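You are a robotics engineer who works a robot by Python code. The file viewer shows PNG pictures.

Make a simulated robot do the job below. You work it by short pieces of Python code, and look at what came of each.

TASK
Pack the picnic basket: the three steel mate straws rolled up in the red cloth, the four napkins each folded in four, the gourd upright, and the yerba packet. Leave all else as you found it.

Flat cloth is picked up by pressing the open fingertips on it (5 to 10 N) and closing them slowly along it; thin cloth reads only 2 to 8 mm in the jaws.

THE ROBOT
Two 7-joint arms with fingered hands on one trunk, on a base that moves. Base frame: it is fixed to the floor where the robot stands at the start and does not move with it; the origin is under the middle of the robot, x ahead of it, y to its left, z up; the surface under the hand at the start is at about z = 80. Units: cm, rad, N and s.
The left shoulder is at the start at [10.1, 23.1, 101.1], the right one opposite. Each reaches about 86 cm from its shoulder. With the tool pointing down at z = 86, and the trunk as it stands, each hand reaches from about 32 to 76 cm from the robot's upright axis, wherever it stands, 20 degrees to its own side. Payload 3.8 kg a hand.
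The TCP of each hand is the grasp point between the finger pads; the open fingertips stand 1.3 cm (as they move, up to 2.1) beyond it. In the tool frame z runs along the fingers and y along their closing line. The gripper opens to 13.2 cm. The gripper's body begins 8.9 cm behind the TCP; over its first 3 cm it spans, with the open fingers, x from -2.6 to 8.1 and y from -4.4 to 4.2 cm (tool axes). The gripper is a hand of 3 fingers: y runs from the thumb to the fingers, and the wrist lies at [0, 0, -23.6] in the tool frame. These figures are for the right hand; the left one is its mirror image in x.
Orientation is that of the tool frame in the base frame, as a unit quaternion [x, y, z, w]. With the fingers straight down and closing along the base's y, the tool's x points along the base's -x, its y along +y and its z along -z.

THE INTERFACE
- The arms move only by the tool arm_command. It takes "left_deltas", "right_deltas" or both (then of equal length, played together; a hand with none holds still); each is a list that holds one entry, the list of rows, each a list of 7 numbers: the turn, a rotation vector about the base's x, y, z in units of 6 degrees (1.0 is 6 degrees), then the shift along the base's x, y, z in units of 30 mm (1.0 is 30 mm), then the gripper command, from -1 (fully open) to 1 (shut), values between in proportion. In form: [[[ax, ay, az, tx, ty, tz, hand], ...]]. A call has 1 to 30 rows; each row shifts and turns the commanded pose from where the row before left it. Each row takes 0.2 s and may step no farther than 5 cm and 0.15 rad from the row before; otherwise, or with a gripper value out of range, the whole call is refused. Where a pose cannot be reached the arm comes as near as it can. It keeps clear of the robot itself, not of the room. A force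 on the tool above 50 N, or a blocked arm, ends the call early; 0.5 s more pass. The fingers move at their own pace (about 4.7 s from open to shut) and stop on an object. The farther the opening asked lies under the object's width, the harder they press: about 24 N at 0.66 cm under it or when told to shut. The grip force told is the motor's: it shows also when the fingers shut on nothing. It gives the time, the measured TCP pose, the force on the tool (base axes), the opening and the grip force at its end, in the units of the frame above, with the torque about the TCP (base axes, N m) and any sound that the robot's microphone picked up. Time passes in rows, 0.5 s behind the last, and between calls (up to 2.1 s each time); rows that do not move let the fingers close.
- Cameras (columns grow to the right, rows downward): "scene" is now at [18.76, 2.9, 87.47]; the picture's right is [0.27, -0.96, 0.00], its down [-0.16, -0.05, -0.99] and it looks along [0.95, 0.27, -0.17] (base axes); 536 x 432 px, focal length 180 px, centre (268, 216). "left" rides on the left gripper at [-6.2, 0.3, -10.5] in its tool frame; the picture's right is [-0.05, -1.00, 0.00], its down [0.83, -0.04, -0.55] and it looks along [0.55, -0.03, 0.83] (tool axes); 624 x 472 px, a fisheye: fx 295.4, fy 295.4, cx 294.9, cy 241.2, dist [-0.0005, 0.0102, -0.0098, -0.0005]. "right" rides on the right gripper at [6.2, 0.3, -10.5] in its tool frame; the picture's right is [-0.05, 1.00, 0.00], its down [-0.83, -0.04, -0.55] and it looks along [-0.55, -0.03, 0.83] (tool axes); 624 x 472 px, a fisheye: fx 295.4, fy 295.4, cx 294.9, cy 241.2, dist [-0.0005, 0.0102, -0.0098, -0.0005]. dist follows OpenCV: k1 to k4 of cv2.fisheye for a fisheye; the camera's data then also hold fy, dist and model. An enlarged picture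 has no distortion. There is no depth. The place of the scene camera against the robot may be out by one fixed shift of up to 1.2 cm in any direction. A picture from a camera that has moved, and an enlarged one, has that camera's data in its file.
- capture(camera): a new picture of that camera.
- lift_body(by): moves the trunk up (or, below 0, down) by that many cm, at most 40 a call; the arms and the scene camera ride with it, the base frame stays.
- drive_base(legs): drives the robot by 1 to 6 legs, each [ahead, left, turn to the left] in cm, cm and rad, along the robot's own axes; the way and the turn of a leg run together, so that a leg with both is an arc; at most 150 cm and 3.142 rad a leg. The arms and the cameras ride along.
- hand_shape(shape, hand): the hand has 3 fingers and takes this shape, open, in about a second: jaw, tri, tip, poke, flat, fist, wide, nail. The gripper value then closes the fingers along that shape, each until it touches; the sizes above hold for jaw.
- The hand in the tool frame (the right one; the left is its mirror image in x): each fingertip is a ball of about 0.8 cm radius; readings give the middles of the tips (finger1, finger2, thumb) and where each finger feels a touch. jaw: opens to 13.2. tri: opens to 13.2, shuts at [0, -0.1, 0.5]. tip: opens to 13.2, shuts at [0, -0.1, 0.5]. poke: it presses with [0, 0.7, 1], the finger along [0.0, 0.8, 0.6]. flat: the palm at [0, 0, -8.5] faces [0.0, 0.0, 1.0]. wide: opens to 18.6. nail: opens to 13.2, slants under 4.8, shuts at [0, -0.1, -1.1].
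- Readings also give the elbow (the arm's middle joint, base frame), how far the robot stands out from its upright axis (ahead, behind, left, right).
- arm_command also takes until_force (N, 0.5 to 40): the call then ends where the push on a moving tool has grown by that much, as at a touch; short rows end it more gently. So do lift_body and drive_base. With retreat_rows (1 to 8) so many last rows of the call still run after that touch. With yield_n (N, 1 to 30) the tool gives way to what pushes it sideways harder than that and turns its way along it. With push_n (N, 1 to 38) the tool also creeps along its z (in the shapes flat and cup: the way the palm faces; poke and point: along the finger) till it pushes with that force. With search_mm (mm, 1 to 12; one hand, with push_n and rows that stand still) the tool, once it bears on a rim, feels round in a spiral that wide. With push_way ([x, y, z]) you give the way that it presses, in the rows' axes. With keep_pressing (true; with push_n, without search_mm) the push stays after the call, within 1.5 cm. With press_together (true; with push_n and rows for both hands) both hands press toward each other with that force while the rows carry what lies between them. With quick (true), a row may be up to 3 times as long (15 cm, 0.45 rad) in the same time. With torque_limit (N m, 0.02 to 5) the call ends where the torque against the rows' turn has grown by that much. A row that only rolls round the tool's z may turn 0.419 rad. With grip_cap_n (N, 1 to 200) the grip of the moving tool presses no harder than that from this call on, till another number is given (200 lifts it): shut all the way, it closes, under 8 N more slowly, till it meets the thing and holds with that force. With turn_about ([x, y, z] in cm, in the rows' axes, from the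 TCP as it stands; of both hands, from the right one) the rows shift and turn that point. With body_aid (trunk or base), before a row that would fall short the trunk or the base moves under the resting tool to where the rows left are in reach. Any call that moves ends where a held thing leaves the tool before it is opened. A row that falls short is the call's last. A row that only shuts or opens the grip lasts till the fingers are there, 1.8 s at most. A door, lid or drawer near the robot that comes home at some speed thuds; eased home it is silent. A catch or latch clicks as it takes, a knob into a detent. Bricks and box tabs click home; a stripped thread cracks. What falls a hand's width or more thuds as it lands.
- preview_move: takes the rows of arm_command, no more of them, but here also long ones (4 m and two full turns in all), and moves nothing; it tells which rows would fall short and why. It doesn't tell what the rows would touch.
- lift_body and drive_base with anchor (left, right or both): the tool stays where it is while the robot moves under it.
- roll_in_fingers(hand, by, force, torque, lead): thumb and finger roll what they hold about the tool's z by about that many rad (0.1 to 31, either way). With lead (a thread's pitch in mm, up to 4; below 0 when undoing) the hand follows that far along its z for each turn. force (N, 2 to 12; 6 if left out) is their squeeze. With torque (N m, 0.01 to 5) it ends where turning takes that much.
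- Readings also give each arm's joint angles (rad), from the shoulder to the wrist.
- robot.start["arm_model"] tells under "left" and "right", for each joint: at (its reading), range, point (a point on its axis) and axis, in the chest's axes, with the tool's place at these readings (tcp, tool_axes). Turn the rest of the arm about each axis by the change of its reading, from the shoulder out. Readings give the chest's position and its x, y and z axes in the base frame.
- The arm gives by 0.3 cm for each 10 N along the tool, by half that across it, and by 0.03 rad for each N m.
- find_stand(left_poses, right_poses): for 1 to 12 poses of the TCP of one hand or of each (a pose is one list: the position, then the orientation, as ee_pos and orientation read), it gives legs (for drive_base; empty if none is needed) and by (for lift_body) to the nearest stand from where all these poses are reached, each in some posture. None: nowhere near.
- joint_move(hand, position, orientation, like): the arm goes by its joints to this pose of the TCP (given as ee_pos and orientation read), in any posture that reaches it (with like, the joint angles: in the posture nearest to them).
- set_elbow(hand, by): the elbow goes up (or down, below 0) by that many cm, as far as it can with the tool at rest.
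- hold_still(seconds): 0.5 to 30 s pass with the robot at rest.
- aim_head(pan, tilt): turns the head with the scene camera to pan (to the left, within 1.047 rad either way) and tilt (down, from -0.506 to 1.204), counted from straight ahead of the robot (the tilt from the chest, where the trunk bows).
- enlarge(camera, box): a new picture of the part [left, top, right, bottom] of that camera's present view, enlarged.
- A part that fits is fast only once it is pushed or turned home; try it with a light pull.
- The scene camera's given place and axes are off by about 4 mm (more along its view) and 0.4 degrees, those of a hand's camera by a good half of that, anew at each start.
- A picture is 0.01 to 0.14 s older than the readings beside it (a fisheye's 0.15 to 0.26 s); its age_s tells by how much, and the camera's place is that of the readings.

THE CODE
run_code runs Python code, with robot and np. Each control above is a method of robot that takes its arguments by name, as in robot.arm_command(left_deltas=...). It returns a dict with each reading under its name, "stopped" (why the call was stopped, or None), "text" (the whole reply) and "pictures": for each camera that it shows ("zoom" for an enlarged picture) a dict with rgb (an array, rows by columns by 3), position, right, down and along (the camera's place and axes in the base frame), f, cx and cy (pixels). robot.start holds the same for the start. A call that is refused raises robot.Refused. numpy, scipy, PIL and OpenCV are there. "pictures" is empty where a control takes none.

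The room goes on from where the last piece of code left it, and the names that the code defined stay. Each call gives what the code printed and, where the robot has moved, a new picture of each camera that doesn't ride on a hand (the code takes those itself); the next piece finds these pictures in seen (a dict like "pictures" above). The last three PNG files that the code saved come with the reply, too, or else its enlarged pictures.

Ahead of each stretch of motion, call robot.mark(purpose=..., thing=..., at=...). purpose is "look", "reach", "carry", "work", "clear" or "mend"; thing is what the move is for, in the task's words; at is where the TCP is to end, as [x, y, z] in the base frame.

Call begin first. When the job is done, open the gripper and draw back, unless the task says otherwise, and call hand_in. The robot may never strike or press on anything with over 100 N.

Request:
begin()

```text
The code runs in /workdir/runs/start0.
clock: 0.0
left_ee_pos: [46.21, 34.31, 95.24]
left_orientation: [0.001, 1.0, 0.001, -0.003]
left_wrist_force: [0.0, 0.0, 0.0]
left_wrist_torque: [0.0, 0.0, 0.0]
left_finger_gap: 13.18
left_grip_force: 0.0
left_shape: jaw
left_fingertips: [[-1.17, 7.39, 0.52], [1.21, 7.36, 0.5], [-0.04, -7.48, 0.37]]
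left_joint angles: [2.69, 1.7, -1.745, 1.857, -1.157, 1.756, -0.874]
left_elbow: [22.3, 50.89, 112.38]
right_ee_pos: [36.4, -7.37, 95.34]
right_orientation: [0.0, 1.0, -0.002, 0.0]
right_wrist_force: [0.0, 0.0, 0.0]
right_wrist_torque: [0.0, 0.0, 0.0]
right_finger_gap: 13.18
right_grip_force: 0.0
right_shape: jaw
right_fingertips: [[1.19, 7.34, 0.51], [-1.2, 7.38, 0.5], [-0.04, -7.54, 0.43]]
right_joint angles: [2.48, 1.073, -1.203, 2.115, 2.121, -1.682, 0.082]
right_elbow: [36.31, -36.8, 114.19]
trunk travel left (down, up): [-29.3, 18.9]
robot x, y, heading: [-0.06, -0.31, 0.005]
stands out: [55.0, 29.0, 58.0, 43.0]
chest position: [5.61, -0.03, 99.53]
chest axes: [[0.8393, 0.0, -0.5437], [0.0, 1.0, 0.0], [0.5437, 0.0, 0.8393]]
head pan, tilt: [0.278, 0.171]
at 0 s; pictures: scene
```

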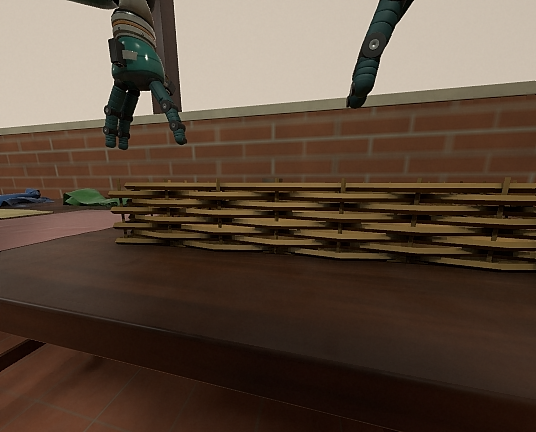

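```python
import numpy as np, cv2
from PIL import Image
print({k:v for k,v in robot.start.items() if k not in ('pictures','text')})
for c in ['left','right']:
    r=robot.capture(camera=c)
    p=r['pictures'][c]
    print({k:v for k,v in p.items() if k!='rgb'})
    Image.fromarray(p['rgb']).save(f'{c}.png')
print([a for a in dir(robot) if not a.startswith('_')])
```

```text
{'stopped': None, 'clock': 0.0, 'left_ee_pos': [46.21, 34.31, 95.24], 'left_orientation': [0.001, 1.0, 0.001, -0.003], 'left_wrist_force': [0.0, 0.0, 0.0], 'left_wrist_torque': [0.0, 0.0, 0.0], 'left_finger_gap': 13.18, 'left_grip_force': 0.0, 'left_shape': 'jaw', 'left_fingertips': [[-1.17, 7.39, 0.52], [1.21, 7.36, 0.5], [-0.04, -7.48, 0.37]], 'left_joint angles': [2.69, 1.7, -1.745, 1.857, -1.157, 1.756, -0.874], 'left_elbow': [22.3, 50.89, 112.38], 'right_ee_pos': [36.4, -7.37, 95.34], 'right_orientation': [0.0, 1.0, -0.002, 0.0], 'right_wrist_force': [0.0, 0.0, 0.0], 'right_wrist_torque': [0.0, 0.0, 0.0], 'right_finger_gap': 13.18, 'right_grip_force': 0.0, 'right_shape': 'jaw', 'right_fingertips': [[1.19, 7.34, 0.51], [-1.2, 7.38, 0.5], [-0.04, -7.54, 0.43]], 'right_joint angles': [2.48, 1.073, -1.203, 2.115, 2.121, -1.682, 0.082], 'right_elbow': [36.31, -36.8, 114.19], 'trunk travel left (down, up)': [-29.3, 18.9], 'robot x, y, heading': [-0.06, -0.31, 0.005], 'stands out': [55.0, 29.0, 58.0, 43.0], 'chest position': [5.61, -0.03, 99.53], 'chest axes': [[0.8393, 0.0, -0.5437], [0.0, 1.0, 0.0], [0.5437, 0.0, 0.8393]], 'head pan, tilt': [0.278, 0.171], 'arm_model': {'left': {'at': [2.68885, 1.69943, -1.74533, 1.85633, -1.15733, 1.75563, -0.87441], 'range': [[-1.15192, 2.96706], [-0.40143, 2.56563], [-2.56563, 2.56563], [0.03491, 2.51327], [-2.86234, 2.86234], [-2.00713, 2.00713], [-3.00197, 3.00197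]], 'point': [[2.0, 17.39, 0.0], [2.89, 23.15, 3.7], [3.61, 31.81, 7.93], [7.02, 50.86, 19.92], [12.82, 47.06, 27.08], [23.67, 34.26, 38.39], [26.63, 34.27, 33.76]], 'axis': [[0.0, -0.9553, -0.2955], [-0.8992, -0.1293, 0.418], [-0.0746, -0.896, -0.4377], [0.8107, 0.2011, -0.5499], [-0.5362, 0.6323, -0.5592], [0.5412, 0.766, 0.3471], [-0.5382, -0.0016, 0.8428]], 'slides': [False, False, False, False, False, False, False], 'tcp': [36.39, 34.3, 18.48], 'tool_axes': [[-0.8428, 0.0019, -0.5382], [0.0008, 1.0, 0.0024], [0.5382, 0.0016, -0.8428]]}, 'right': {'at': [2.48011, 1.07408, -1.20271, 2.11447, 2.1197, -1.68232, 0.08273], 'range': [[-1.15192, 2.96706], [-0.40143, 2.56563], [-2.56563, 2.56563], [0.03491, 2.51327], [-2.86234, 2.86234], [-2.00713, 2.00713], [-3.00197, 3.00197]], 'point': [[2.0, -17.39, 0.0], [3.25, -23.21, 3.49], [7.5, -28.06, 10.7], [17.76, -36.84, 29.02], [17.84, -27.36, 32.13], [15.26, -7.32, 33.08], [18.25, -7.33, 28.47]], 'axis': [[0.0, -0.9553, 0.2955], [0.7891, -0.1815, -0.5868], [0.4392, -0.5011, 0.7457], [-0.8908, -0.1351, 0.4339], [-0.1274, 0.9907, 0.047], [0.8369, 0.0819, 0.5411], [0.5431, -0.0027, -0.8396]], 'slides': [False, False, False, False, False, False, False], 'tcp': [28.1, -7.38, 13.24], 'tool_axes': [[-0.8396, 0.0007, -0.5431], [0.002, 1.0, -0.0019], [0.5431, -0.0027, -0.8396]]}}}
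{'position': array([ 52.51,  34.61, 105.71]), 'right': array([ 0.0482, -0.9989, -0.001 ]), 'down': array([-0.8266, -0.0404,  0.5613]), 'along': array([-0.5607, -0.0263, -0.8276]), 'f': 295.4, 'cx': 294.9, 'cy': 241.2, 'fy': 295.4, 'dist': array([-0.0005,  0.0102, -0.0098, -0.0005]), 'model': 'fisheye', 'age_s': 0.213}
{'position': array([ 30.17,  -7.  , 105.8 ]), 'right': array([ 0.0544,  0.9985, -0.0037]), 'down': array([ 0.8315, -0.0433,  0.5538]), 'along': array([ 0.5528, -0.0332, -0.8327]), 'f': 295.4, 'cx': 294.9, 'cy': 241.2, 'fy': 295.4, 'dist': array([-0.0005,  0.0102, -0.0098, -0.0005]), 'model': 'fisheye', 'age_s': 0.199}
['Refused', 'start']
at 0 s; pictures: left.png, right.png
```

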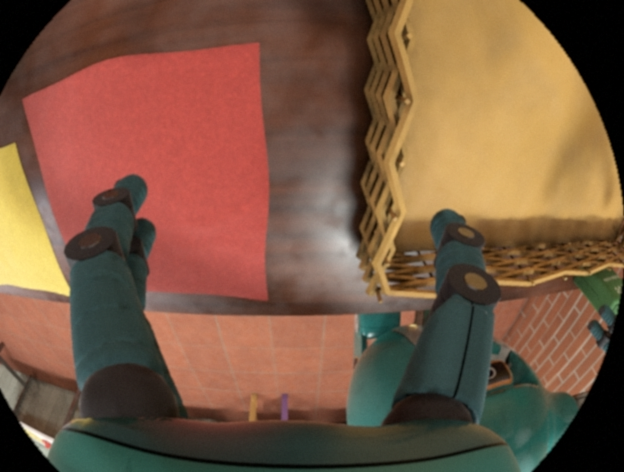

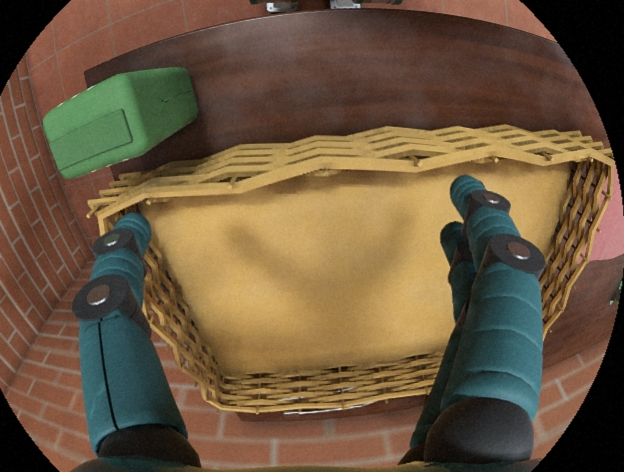

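```python
def brief(r):
    for k in ['stopped','clock','left_ee_pos','left_orientation','left_wrist_force','left_finger_gap','right_ee_pos','right_orientation','right_wrist_force','right_finger_gap','trunk travel left (down, up)','robot x, y, heading','chest position','head pan, tilt']:
        if k in r: print(k, r[k], end='; ')
    print()
robot.mark(purpose='look', thing='table with the picnic things', at=[46,34,113])
r=robot.lift_body(by=18)
print(r['text'])
r=robot.aim_head(pan=0.6,tilt=0.6)
print(r['text'])
```

```text
clock: 2.8
left_ee_pos: [46.41, 34.3, 112.91]
left_orientation: [0.001, 1.0, -0.001, -0.005]
left_wrist_force: [0.1, 0.2, 0.0]
left_wrist_torque: [-0.03, 0.02, 0.0]
left_finger_gap: 13.18
left_grip_force: 0.0
left_shape: jaw
left_fingertips: [[-1.17, 7.39, 0.52], [1.21, 7.36, 0.5], [-0.04, -7.48, 0.37]]
left_joint angles: [1.656, 1.382, -1.028, 1.587, -1.33, 1.887, -0.93]
left_elbow: [22.3, 48.8, 126.89]
right_ee_pos: [36.6, -7.36, 113.1]
right_orientation: [0.0, 1.0, -0.001, -0.002]
right_wrist_force: [0.1, 0.2, 0.1]
right_wrist_torque: [-0.03, 0.02, -0.01]
right_finger_gap: 13.18
right_grip_force: 0.0
right_shape: jaw
right_fingertips: [[1.19, 7.34, 0.51], [-1.2, 7.38, 0.5], [-0.04, -7.54, 0.43]]
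right_joint angles: [1.81, 0.855, -0.944, 1.906, 1.915, -1.873, -0.04]
right_elbow: [32.6, -35.3, 127.0]
trunk travel left (down, up): [-47.3, 0.9]
robot x, y, heading: [-0.04, -0.31, 0.005]
stands out: [55.0, 28.0, 55.0, 42.0]
chest position: [-0.76, 0.01, 117.59]
chest axes: [[0.9855, -0.0001, -0.1696], [0.0, 1.0, -0.0001], [0.1696, 0.0001, 0.9855]]
head pan, tilt: [0.278, 0.171]
clock: 4.0
left_ee_pos: [46.27, 34.29, 113.13]
left_orientation: [0.0, 1.0, -0.001, -0.003]
left_wrist_force: [0.0, 0.3, 0.2]
left_wrist_torque: [-0.05, 0.01, 0.0]
left_finger_gap: 13.18
left_grip_force: 0.1
left_shape: jaw
left_fingertips: [[-1.17, 7.39, 0.52], [1.21, 7.36, 0.5], [-0.04, -7.48, 0.37]]
left_joint angles: [1.658, 1.384, -1.028, 1.588, -1.328, 1.887, -0.929]
left_elbow: [22.19, 48.82, 126.99]
right_ee_pos: [36.44, -7.4, 113.32]
right_orientation: [0.0, 1.0, -0.001, 0.0]
right_wrist_force: [0.0, -0.1, 0.0]
right_wrist_torque: [0.02, 0.0, 0.0]
right_finger_gap: 13.18
right_grip_force: 0.0
right_shape: jaw
right_fingertips: [[1.19, 7.34, 0.51], [-1.2, 7.38, 0.5], [-0.04, -7.54, 0.43]]
right_joint angles: [1.813, 0.857, -0.944, 1.908, 1.916, -1.874, -0.038]
right_elbow: [32.49, -35.3, 127.21]
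trunk travel left (down, up): [-47.3, 0.9]
robot x, y, heading: [-0.06, -0.31, 0.005]
stands out: [55.0, 28.0, 55.0, 42.0]
chest position: [-0.88, 0.01, 117.59]
chest axes: [[0.9858, 0.0, -0.1679], [0.0, 1.0, 0.0], [0.1679, 0.0, 0.9858]]
head pan, tilt: [0.602, 0.6]
at 4 s; pictures: scene
```

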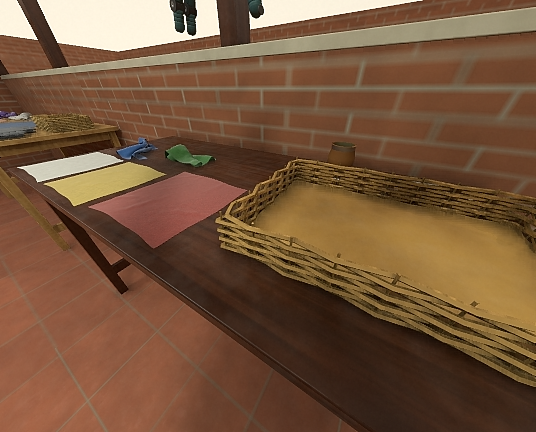

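```python
print({k:v for k,v in seen['scene'].items() if k!='rgb'})
P={}
for c in ['left','right']:
    r=robot.capture(camera=c)
    p=r['pictures'][c]; P[c]=p
    print({k:v for k,v in p.items() if k!='rgb'})
    Image.fromarray(p['rgb']).resize((1248,944),Image.LANCZOS).save(f'{c}.png')
r=robot.enlarge(camera='scene',box=[0,100,260,260]); p=r['pictures']['zoom']
print({k:v for k,v in p.items() if k!='rgb'},p['rgb'].shape)
Image.fromarray(p['rgb']).save('z.png')
```

```text
{'position': array([ 18.99,   5.62, 104.1 ]), 'right': array([ 0.566 , -0.8244,  0.    ]), 'down': array([-0.4653, -0.3195, -0.8255]), 'along': array([ 0.6805,  0.4672, -0.5645]), 'f': 179.6, 'cx': 268.0, 'cy': 216.0, 'age_s': 0.043}
{'position': array([ 52.56,  34.64, 123.63]), 'right': array([ 0.0494, -0.9988,  0.0024]), 'down': array([-0.8268, -0.0395,  0.5611]), 'along': array([-0.5604, -0.0297, -0.8277]), 'f': 295.4, 'cx': 294.9, 'cy': 241.2, 'fy': 295.4, 'dist': array([-0.0005,  0.0102, -0.0098, -0.0005]), 'model': 'fisheye', 'age_s': 0.205}
{'position': array([ 30.18,  -7.03, 123.78]), 'right': array([ 0.0545,  0.9985, -0.0026]), 'down': array([ 0.8306, -0.044 ,  0.5551]), 'along': array([ 0.5541, -0.0324, -0.8318]), 'f': 295.4, 'cx': 294.9, 'cy': 241.2, 'fy': 295.4, 'dist': array([-0.0005,  0.0102, -0.0098, -0.0005]), 'model': 'fisheye', 'age_s': 0.191}
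{'position': array([ 18.99,   5.62, 104.1 ]), 'right': array([ 0.566 , -0.8244,  0.    ]), 'down': array([-0.4653, -0.3195, -0.8255]), 'along': array([ 0.6805,  0.4672, -0.5645]), 'f': 370.3, 'cx': 552.5, 'cy': 290.2, 'age_s': 0.043} (432, 536, 3)
at 4 s; pictures: left.png, right.png, z.png
```

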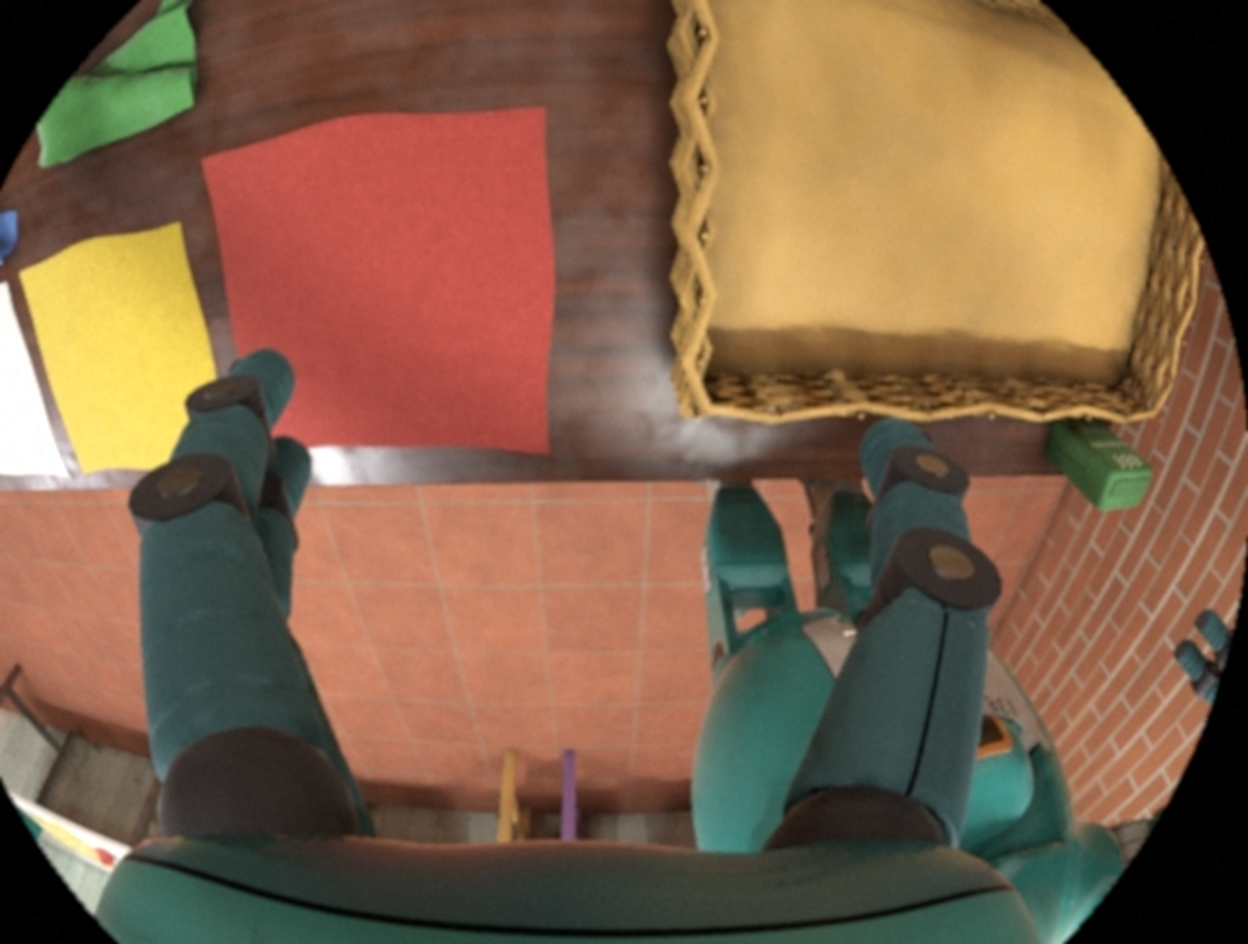

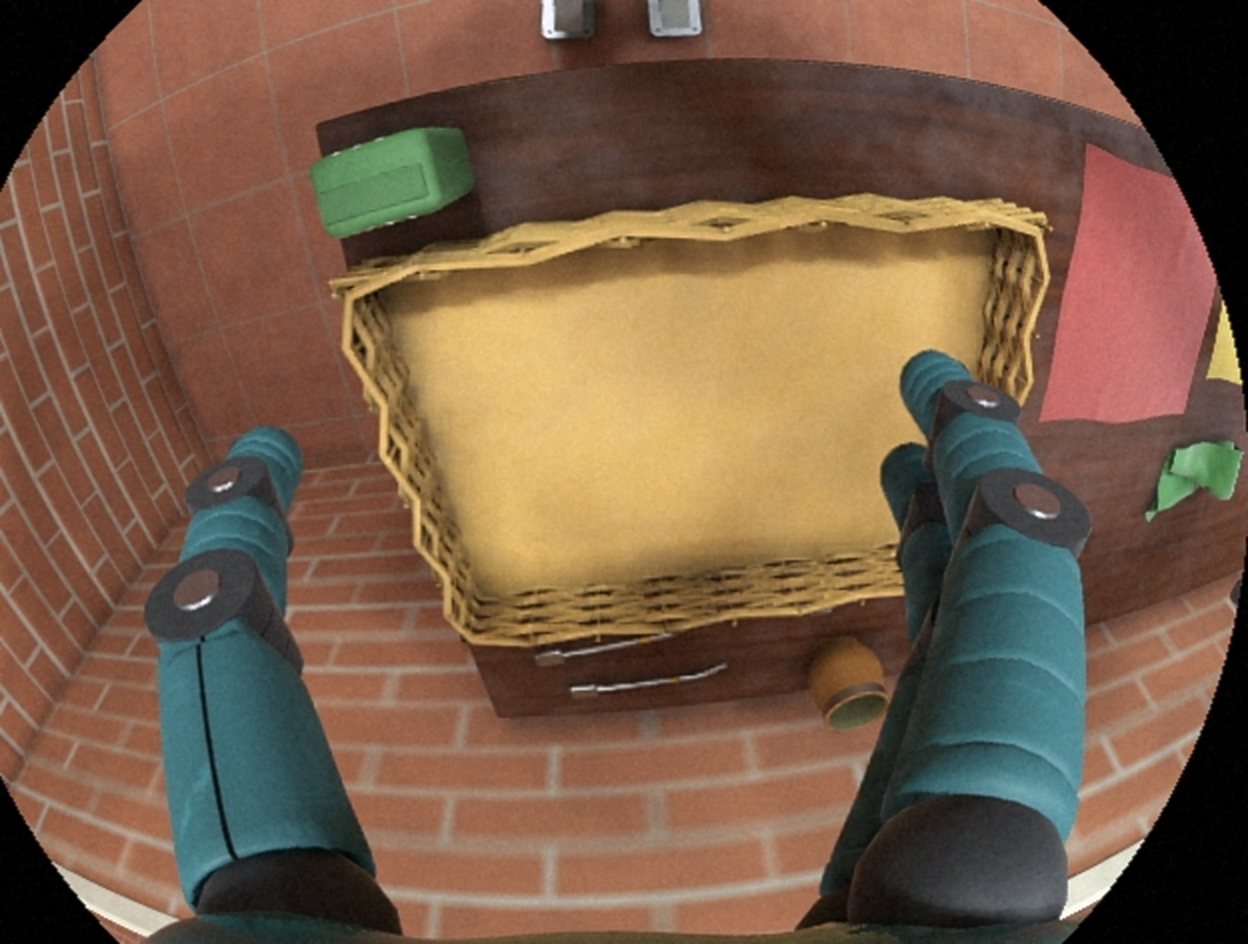

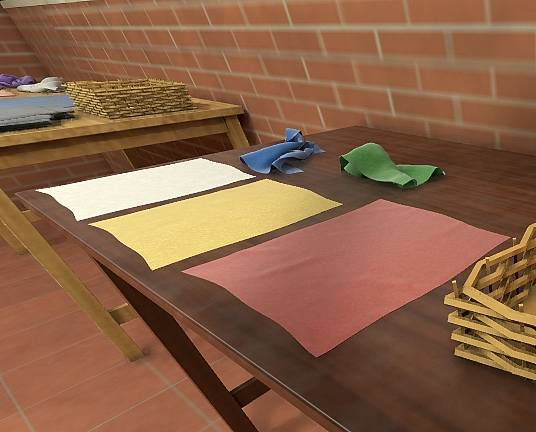

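```python
lib='''
import numpy as np, cv2
from PIL import Image, ImageDraw
from scipy.spatial.transform import Rotation as Rot
def proj(p,X):
    X=np.asarray(X,float); d=X-np.asarray(p['position'])
    x=d@np.asarray(p['right']); y=d@np.asarray(p['down']); z=d@np.asarray(p['along'])
    if p.get('model')=='fisheye':
        r=np.hypot(x,y)+1e-12; th=np.arctan2(r,z); k=p['dist']
        td=th*(1+k[0]*th**2+k[1]*th**4+k[2]*th**6+k[3]*th**8)
        u=p['cx']+p['f']*td*x/r; v=p['cy']+p['fy']*td*y/r
        bad=th>1.35
    else:
        zz=np.where(z>1e-3,z,1e-3)
        u=p['cx']+p['f']*x/zz; v=p['cy']+p['f']*y/zz; bad=z<=1e-3
    u=np.where(bad,-1e4,u); v=np.where(bad,-1e4,v)
    return np.stack([u,v],-1)
def ray(p,uv):
    u,v=uv
    if p.get('model')=='fisheye':
        a=(u-p['cx'])/p['f']; b=(v-p['cy'])/p['fy']; td=np.hypot(a,b)+1e-12; k=p['dist']; th=td
        for _ in range(20):
            th=td/(1+k[0]*th**2+k[1]*th**4+k[2]*th**6+k[3]*th**8)
        d=np.array([np.sin(th)*a/td,np.sin(th)*b/td,np.cos(th)])
    else:
        d=np.array([(u-p['cx'])/p['f'],(v-p['cy'])/p['f'],1.0]); d/=np.linalg.norm(d)
    return d[0]*np.asarray(p['right'])+d[1]*np.asarray(p['down'])+d[2]*np.asarray(p['along'])
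def hit(p,uv,z):
    d=ray(p,uv); o=np.asarray(p['position'],float); return o+d*(z-o[2])/d[2]
def tri(obs):
    A=np.zeros((3,3)); b=np.zeros(3)
    for p,uv in obs:
        d=ray(p,uv); M=np.eye(3)-np.outer(d,d); A+=M; b+=M@np.asarray(p['position'])
    X=np.linalg.solve(A,b)
    res=[float(np.linalg.norm(np.cross(X-p['position'],ray(p,uv)))) for p,uv in obs]
    return X,np.round(res,2)
def ortho(p,x0,x1,y0,y1,z,s=10,grid=5):
    # up = +x, left = +y
    H=int((x1-x0)*s); W=int((y1-y0)*s)
    xs=x1-(np.arange(H)+.5)/s; ys=y1-(np.arange(W)+.5)/s
    X=np.stack([np.repeat(xs[:,None],W,1),np.repeat(ys[None],H,0),np.full((H,W),z)],-1)
    uv=proj(p,X).astype(np.float32)
    im=cv2.remap(np.ascontiguousarray(p['rgb']),uv[...,0],uv[...,1],cv2.INTER_CUBIC)
    if grid:
        ov=im.copy()
        for x in np.arange(np.ceil(x0/grid)*grid,x1,grid):
            r=int((x1-x)*s); cv2.line(ov,(0,r),(W,r),(255,255,255),1)
        for y in np.arange(np.ceil(y0/grid)*grid,y1,grid):
            c=int((y1-y)*s); cv2.line(ov,(c,0),(c,H),(255,255,255),1)
        im=cv2.addWeighted(ov,.25,im,.75,0)
        for x in np.arange(np.ceil(x0/grid)*grid,x1,grid):
            cv2.putText(im,f'{x:g}',(2,int((x1-x)*s)+4),0,.4,(0,255,255),1)
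        for y in np.arange(np.ceil(y0/grid)*grid,y1,grid):
            cv2.putText(im,f'{y:g}',(int((y1-y)*s)-8,12),0,.4,(0,255,255),1)
    return im
def save(im,n,sc=1):
    I=Image.fromarray(im)
    if sc!=1: I=I.resize((int(I.width*sc),int(I.height*sc)),Image.LANCZOS)
    I.save(n)
'''
open('lib.py','w').write(lib); exec(lib)
S0=seen['scene']; Z0=p; L0=P['left']; R0=P['right']
# red corners
print(tri([(L0,(273,54)),(R0,(520.5,210)),(Z0,(511,238))]))
print(tri([(L0,(274,226)),(R0,(543.5,72)),(Z0,(316,357))]))
print(tri([(L0,(101.5,80)),(R0,(592.5,206)),(Z0,(382,199))]))
save(ortho(L0,15,100,-45,125,80,s=8),'a.png')
save(ortho(R0,15,100,-45,125,80,s=8),'b.png')
save(ortho(S0,15,100,-45,125,80,s=8),'c.png')
```

```text
(array([54.09946722, 37.32077546, 80.70871441]), array([0.27, 0.34, 0.47]))
(array([26.329807  , 36.64530258, 80.46625818]), array([0.17, 0.43, 0.44]))
(array([52.52099455, 64.38402202, 81.19590871]), array([0.17, 0.39, 0.35]))
at 4 s; pictures: a.png, b.png, c.png
```

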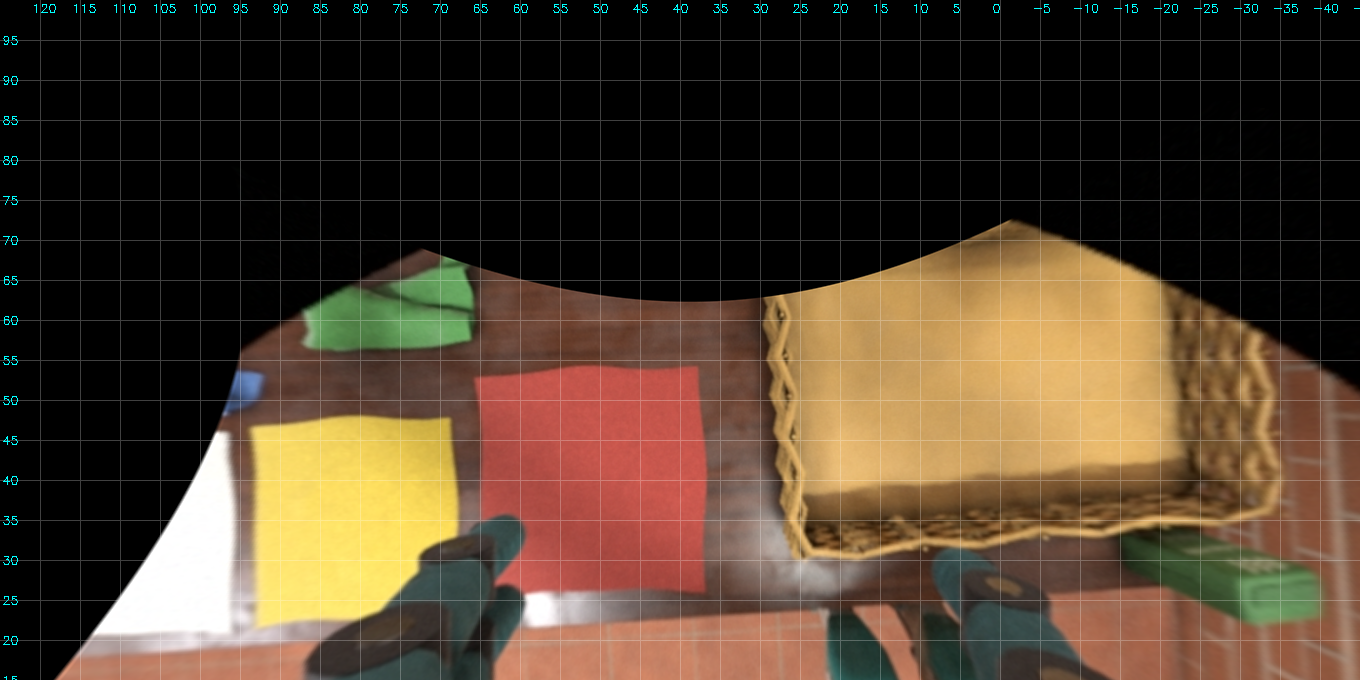

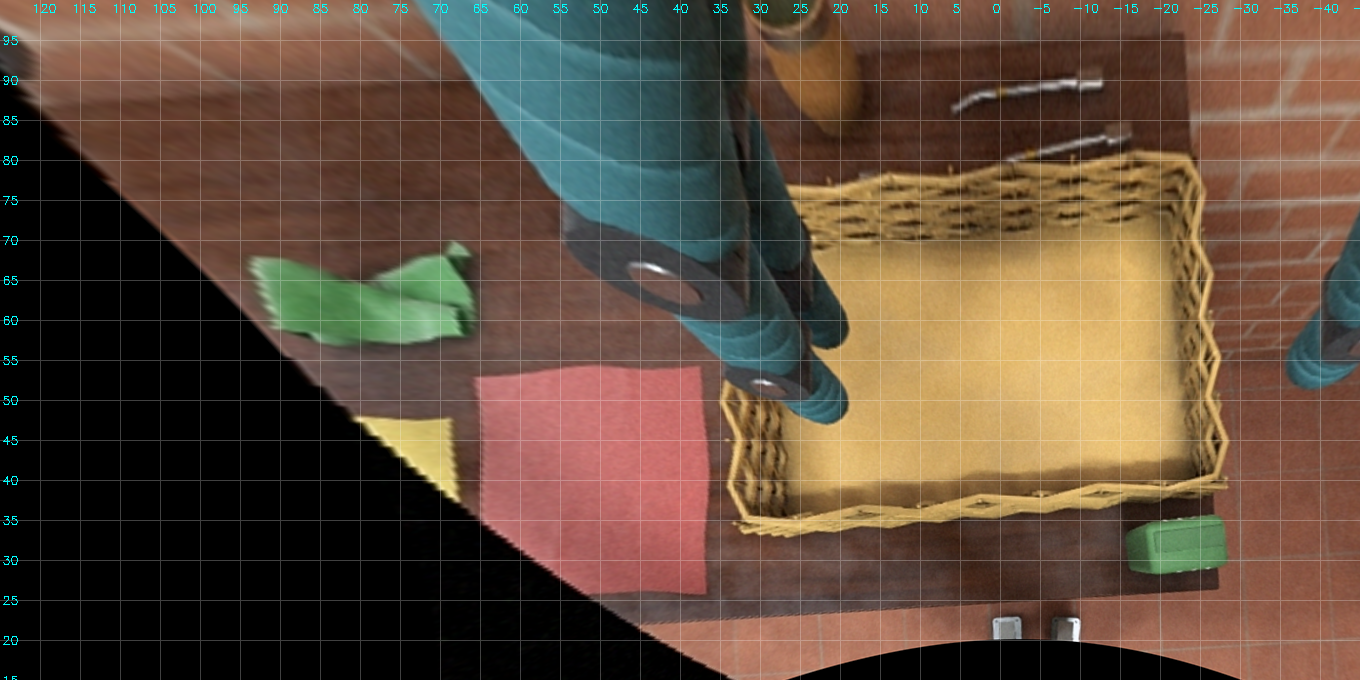

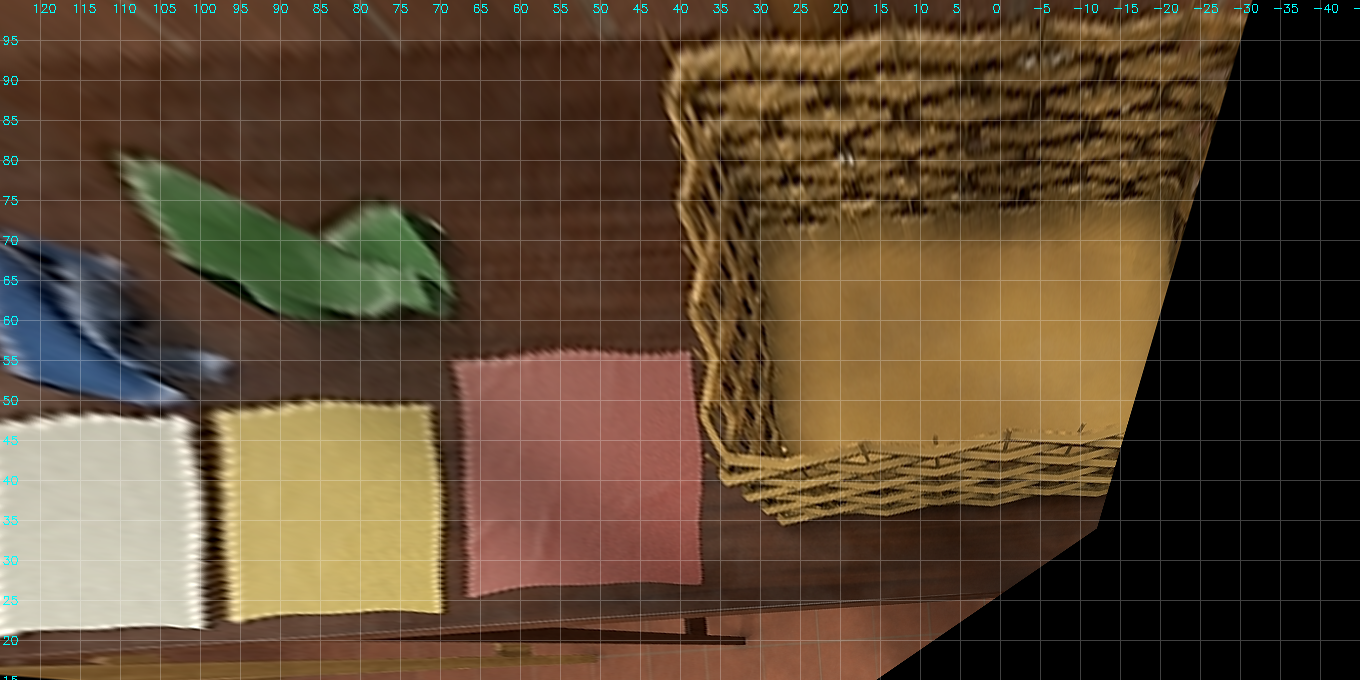

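```python
def zoom(cam,box,name=None,sc=1):
    r=robot.enlarge(camera=cam,box=list(map(int,box))); p=r['pictures']['zoom']
    if name: save(p['rgb'],name,sc)
    return p
Zs=zoom('right',[250,270,450,390],'a.png',1.6)
Zp=zoom('right',[140,40,260,140],'b.png',1.3)
Zg=zoom('scene',[290,120,400,200],'c.png',1.3)
print({k:v for k,v in Zs.items() if k!='rgb'},Zs['rgb'].shape)
```

```text
{'position': array([ 30.18,  -7.03, 123.78]), 'right': array([ 0.0545,  0.9985, -0.0026]), 'down': array([ 0.8306, -0.044 ,  0.5551]), 'along': array([ 0.5541, -0.0324, -0.8318]), 'f': 771.2, 'cx': 129.0, 'cy': 36.4, 'age_s': 0.191} (624, 624, 3)
at 4 s; pictures: a.png, b.png, c.png
```

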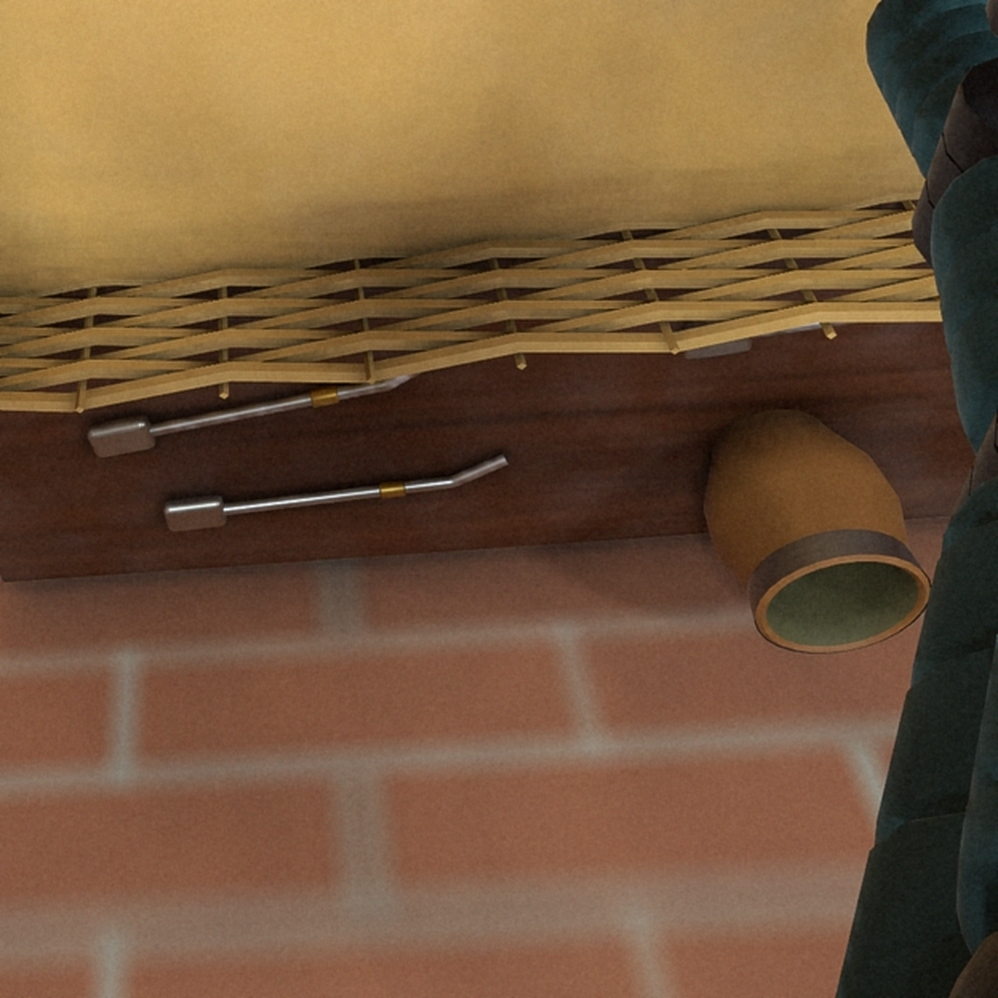

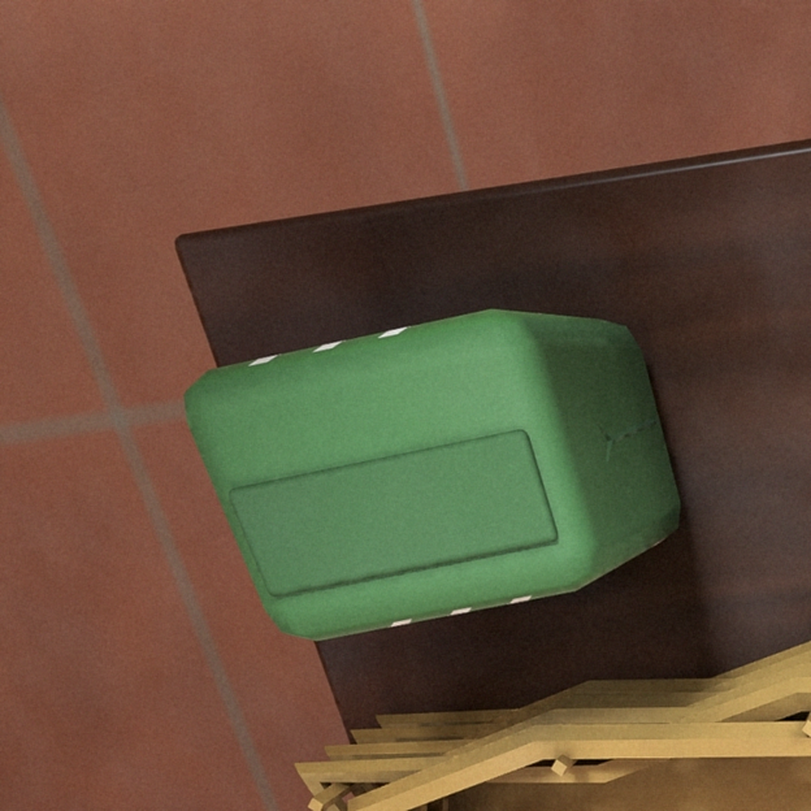

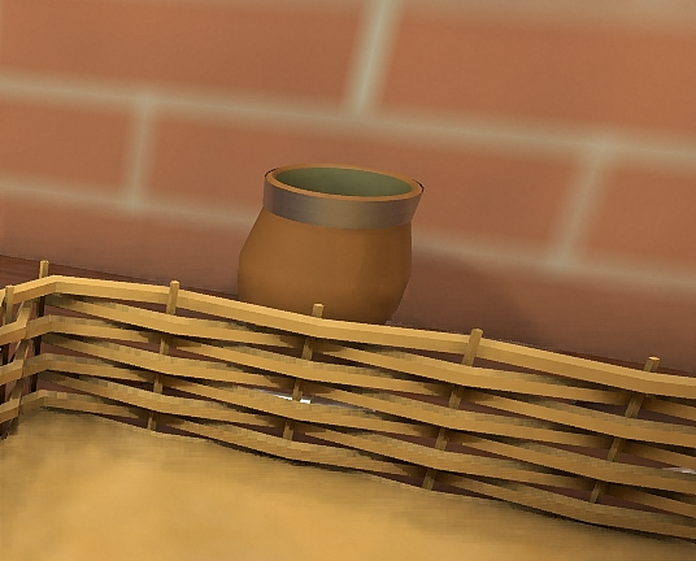

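```python
s=1.6
for n,uv,z in [('s1 filter end',(166,516),80.4),('s1 filter root',(224,511),80.4),('s1 ring',(392,491),80.4),('s1 bend',(452,483),80.4),('s1 tip',(506,460),80.4),('s2 fe',(90,441),80.4),('s2 fr',(152,433),80.4),('s2 ring',(325,398),80.4),('s3 fe',(687,354),80.4),('s3 fr',(750,344),80.4),('s3 x',(820,326),80.4),('back edge',(5,580),80),('back edge2',(700,533),80)]:
    print(n,hit(Zs,np.array(uv)/s,z).round(2))
print('gourd rim',tri([(Zs,np.array((842,603))/s),(Zg,np.array((344,181))/1.3)]))
print('basket stake',tri([(Zs,np.array((675,352))/s),(Zg,np.array((318,305))/1.3)]))
print('basket stake',tri([(Zs,np.array((832,338))/s),(Zg,np.array((318,305))/1.3)]))
print('basket stake',tri([(Zs,np.array((832,338))/s),(Zg,np.array((174,282))/1.3)]))
def Q(yaw=0,tilt=0,tdir=0):
    # tool down; yaw about z (deg); then tilt so fingers point toward azimuth tdir
    R=Rot.from_euler('z',yaw,degrees=True)*Rot.from_quat([0,1,0,0])
    a=np.radians(tdir); ax=np.array([np.sin(a),-np.cos(a),0])
    return Rot.from_rotvec(ax*np.radians(tilt))*R
print(Q(0,20,0).apply([0,0,1]))
for yaw in [90,-90]:
  for tilt in [0,15]:
    q=list(Q(yaw,tilt).as_quat())
    for h in ['left','right']:
        try:
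            r=robot.find_stand(**{h+'_poses':[[88.5,-4,80.5]+q,[81,-7,80.5]+q]})
            print(yaw,tilt,h,{k:v for k,v in r.items() if k!='pictures' and k in('legs','by','text')})
        except Exception as e: print(e)
```

```text
s1 filter end [ 89.83 -12.67  80.4 ]
s1 filter root [89.55 -9.4  80.4 ]
s1 ring [ 8.826e+01 -6.000e-02  8.040e+01]
s1 bend [87.74  3.2  80.4 ]
s1 tip [85.95  6.   80.4 ]
s2 fe [ 83.25 -16.26  80.4 ]
s2 fr [ 82.78 -12.9   80.4 ]
s2 ring [80.51 -3.74 80.4 ]
s3 fe [78.19 14.42 80.4 ]
s3 fr [77.63 17.44 80.4 ]
s3 x [76.53 20.64 80.4 ]
back edge [ 95.96 -22.73  80.  ]
back edge2 [93.49 17.72 80.  ]
gourd rim (array([84.89636225, 19.91698141, 89.99120006]), array([0.3, 0.3]))
basket stake (array([71.94223375, 14.22240672, 86.66825895]), array([3.13, 3.13]))
basket stake (array([68.6348444 , 16.31932288, 88.55243271]), array([0.21, 0.21]))
basket stake (array([71.13517463, 20.72720978, 86.7691342 ]), array([3.02, 3.02]))
[ 0.34202014  0.         -0.93969262]
90 0 left {'text': 'legs: [[45.0, -52.5, 0.0]]\nby: 0.0', 'legs': [[45.0, -52.5, 0.0]], 'by': 0.0}
90 0 right {'text': 'legs: [[15.0, 7.5, 0.0], [0.0, 0.0, 0.524]]\nby: -10.0', 'legs': [[15.0, 7.5, 0.0], [0.0, 0.0, 0.524]], 'by': -10.0}
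90 15 left {'text': 'legs: [[45.0, -52.5, 0.0]]\nby: 0.0', 'legs': [[45.0, -52.5, 0.0]], 'by': 0.0}
90 15 right {'text': 'legs: [[15.0, 7.5, 0.0], [0.0, 0.0, 0.524]]\nby: -10.0', 'legs': [[15.0, 7.5, 0.0], [0.0, 0.0, 0.524]], 'by': -10.0}
-90 0 left {'text': 'legs: [[45.0, -52.5, 0.0]]\nby: 0.0', 'legs': [[45.0, -52.5, 0.0]], 'by': 0.0}
-90 0 right {'text': 'legs: [[15.0, 7.5, 0.0], [0.0, 0.0, 0.524]]\nby: -10.0', 'legs': [[15.0, 7.5, 0.0], [0.0, 0.0, 0.524]], 'by': -10.0}
-90 15 left {'text': 'legs: [[45.0, -52.5, 0.0]]\nby: 0.0', 'legs': [[45.0, -52.5, 0.0]], 'by': 0.0}
-90 15 right {'text': 'legs: [[15.0, 7.5, 0.0], [0.0, 0.0, 0.524]]\nby: -10.0', 'legs': [[15.0, 7.5, 0.0], [0.0, 0.0, 0.524]], 'by': -10.0}
at 4 s; pictures: scene
```

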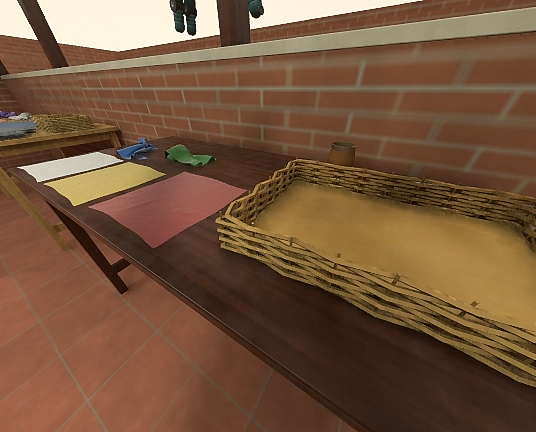

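```python
Za=zoom('scene',[110,120,220,185],'a.png',2)
Zb=zoom('left',[320,220,560,440],'b.png',1.5)
Zc=zoom('left',[0,0,140,140],'c.png',1.5)
```

```text
at 4 s; pictures: a.png, b.png, c.png
```

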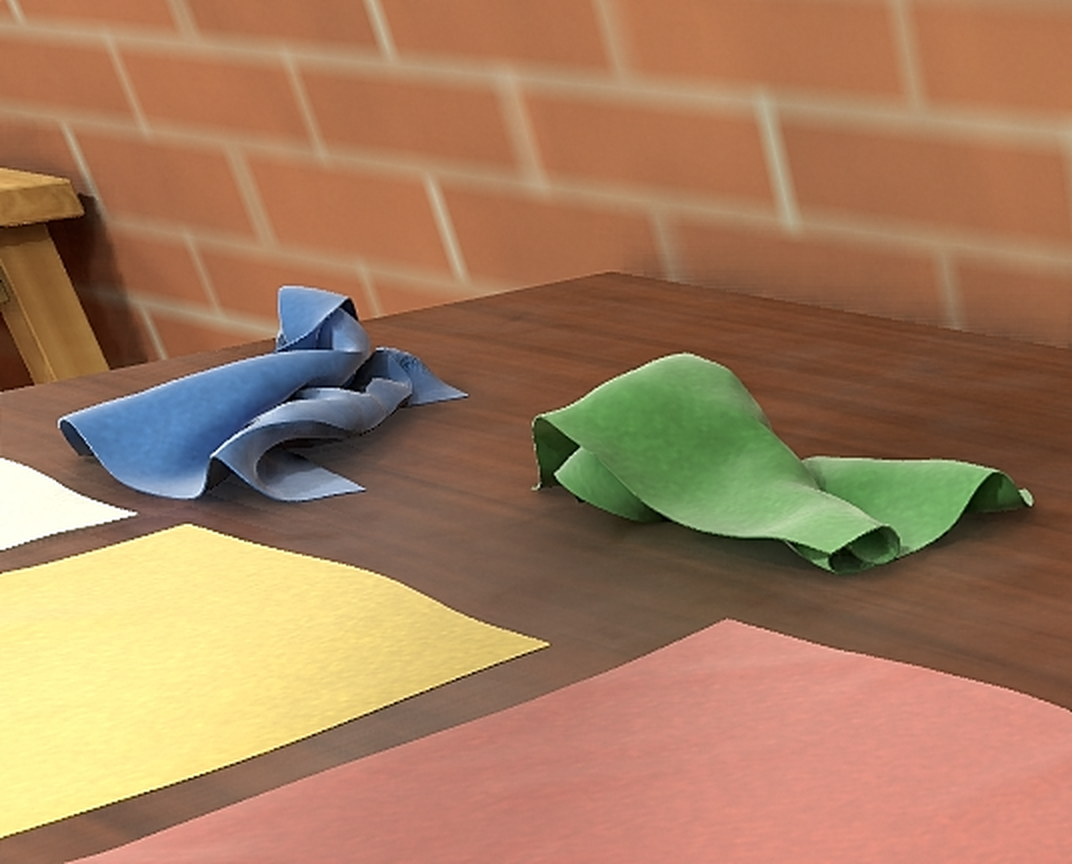

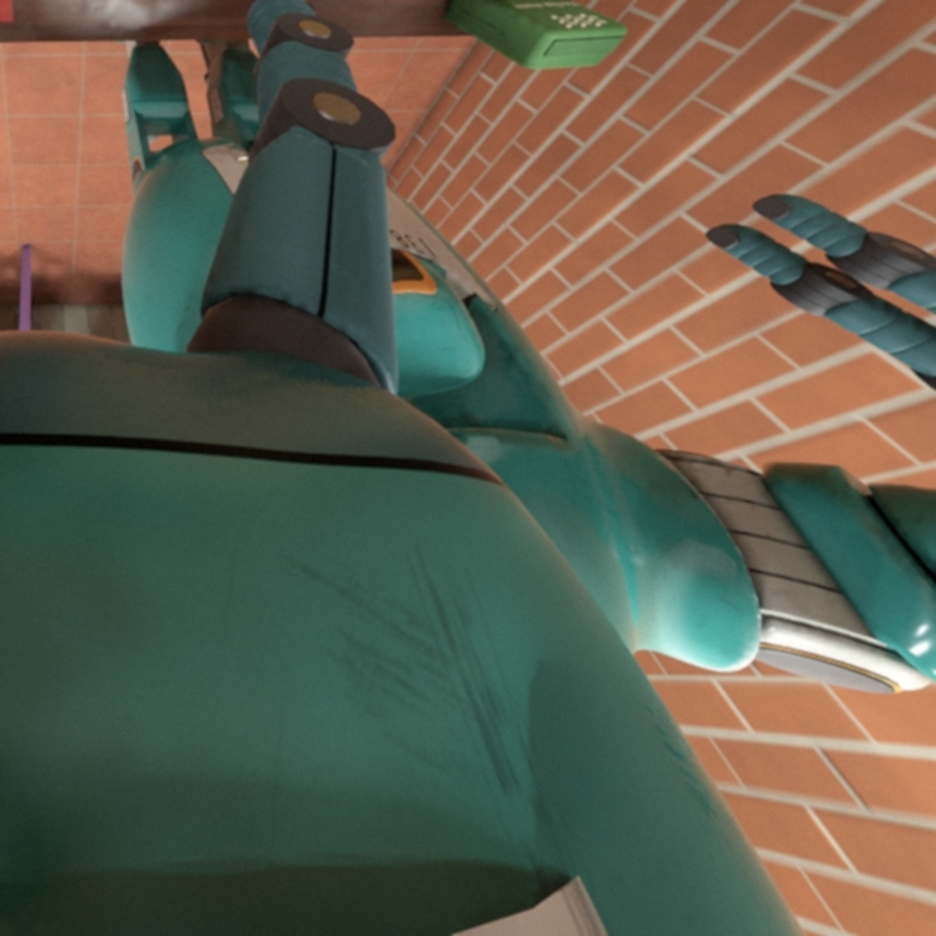

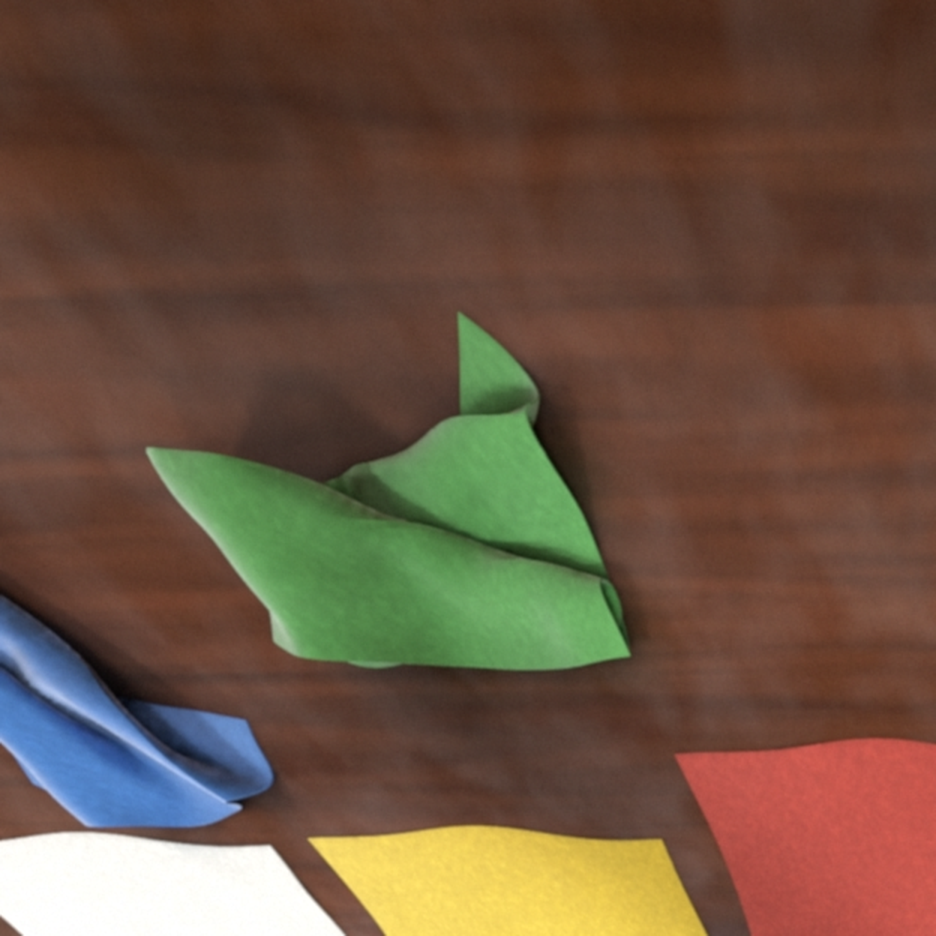

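```python
def aty(p,uv,y):
    d=ray(p,uv); o=p['position']; return (o+d*(y-o[1])/d[1]).round(1)
for n,uv,y in [('belly low',(200,139),0),('belly low',(200,139),3),('belly low2',(245,148),-2),('chest front',(440,250),-8),('chest front',(400,205),-6),('Lknee',(152,45),9),('Lknee',(152,45),6),('Rknee',(235,55),-9),('Lknee top',(155,105),9),('cam',(400,268),5.6)]:
    print(n,y,aty(Zb,np.array(uv)/1.5,y))
Zr=zoom('right',[200,0,420,40],'a.png',1.5)
print(robot.preview_move(right_deltas=[[[0,0,0,52/3,0,-25/3,-1]]])['text'])
```

```text
belly low 0 [-8.3  0.  66. ]
belly low 3 [-3.  3. 71.]
belly low2 -2 [ 0.6 -2.  76.1]
chest front -8 [ 13.2  -8.  100.5]
chest front -6 [14.7 -6.  96.4]
Lknee 9 [ 4.3  9.  52. ]
Lknee 6 [-1.3  6.  43.6]
Rknee -9 [ 2.8 -9.  52.2]
Lknee top 9 [-3.6  9.  61.7]
cam 5.6 [ 21.7   5.6 107. ]
right hand would fall short: row 1 (row 1: the arm is stretched; short by 27.8 cm and 0.0 rad; no clear posture reaches the last pose from here; it does with the base 30.0 cm ahead and 0.0 to the left; with body_aid the robot looks for a place from which the rows are in reach)
right fingertips at the last pose, as now bent (base frame): [[87.2, 0.0, 87.8], [89.6, 0.0, 87.8], [88.4, -14.9, 88.0]]
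at 4 s; pictures: scene, a.png
```

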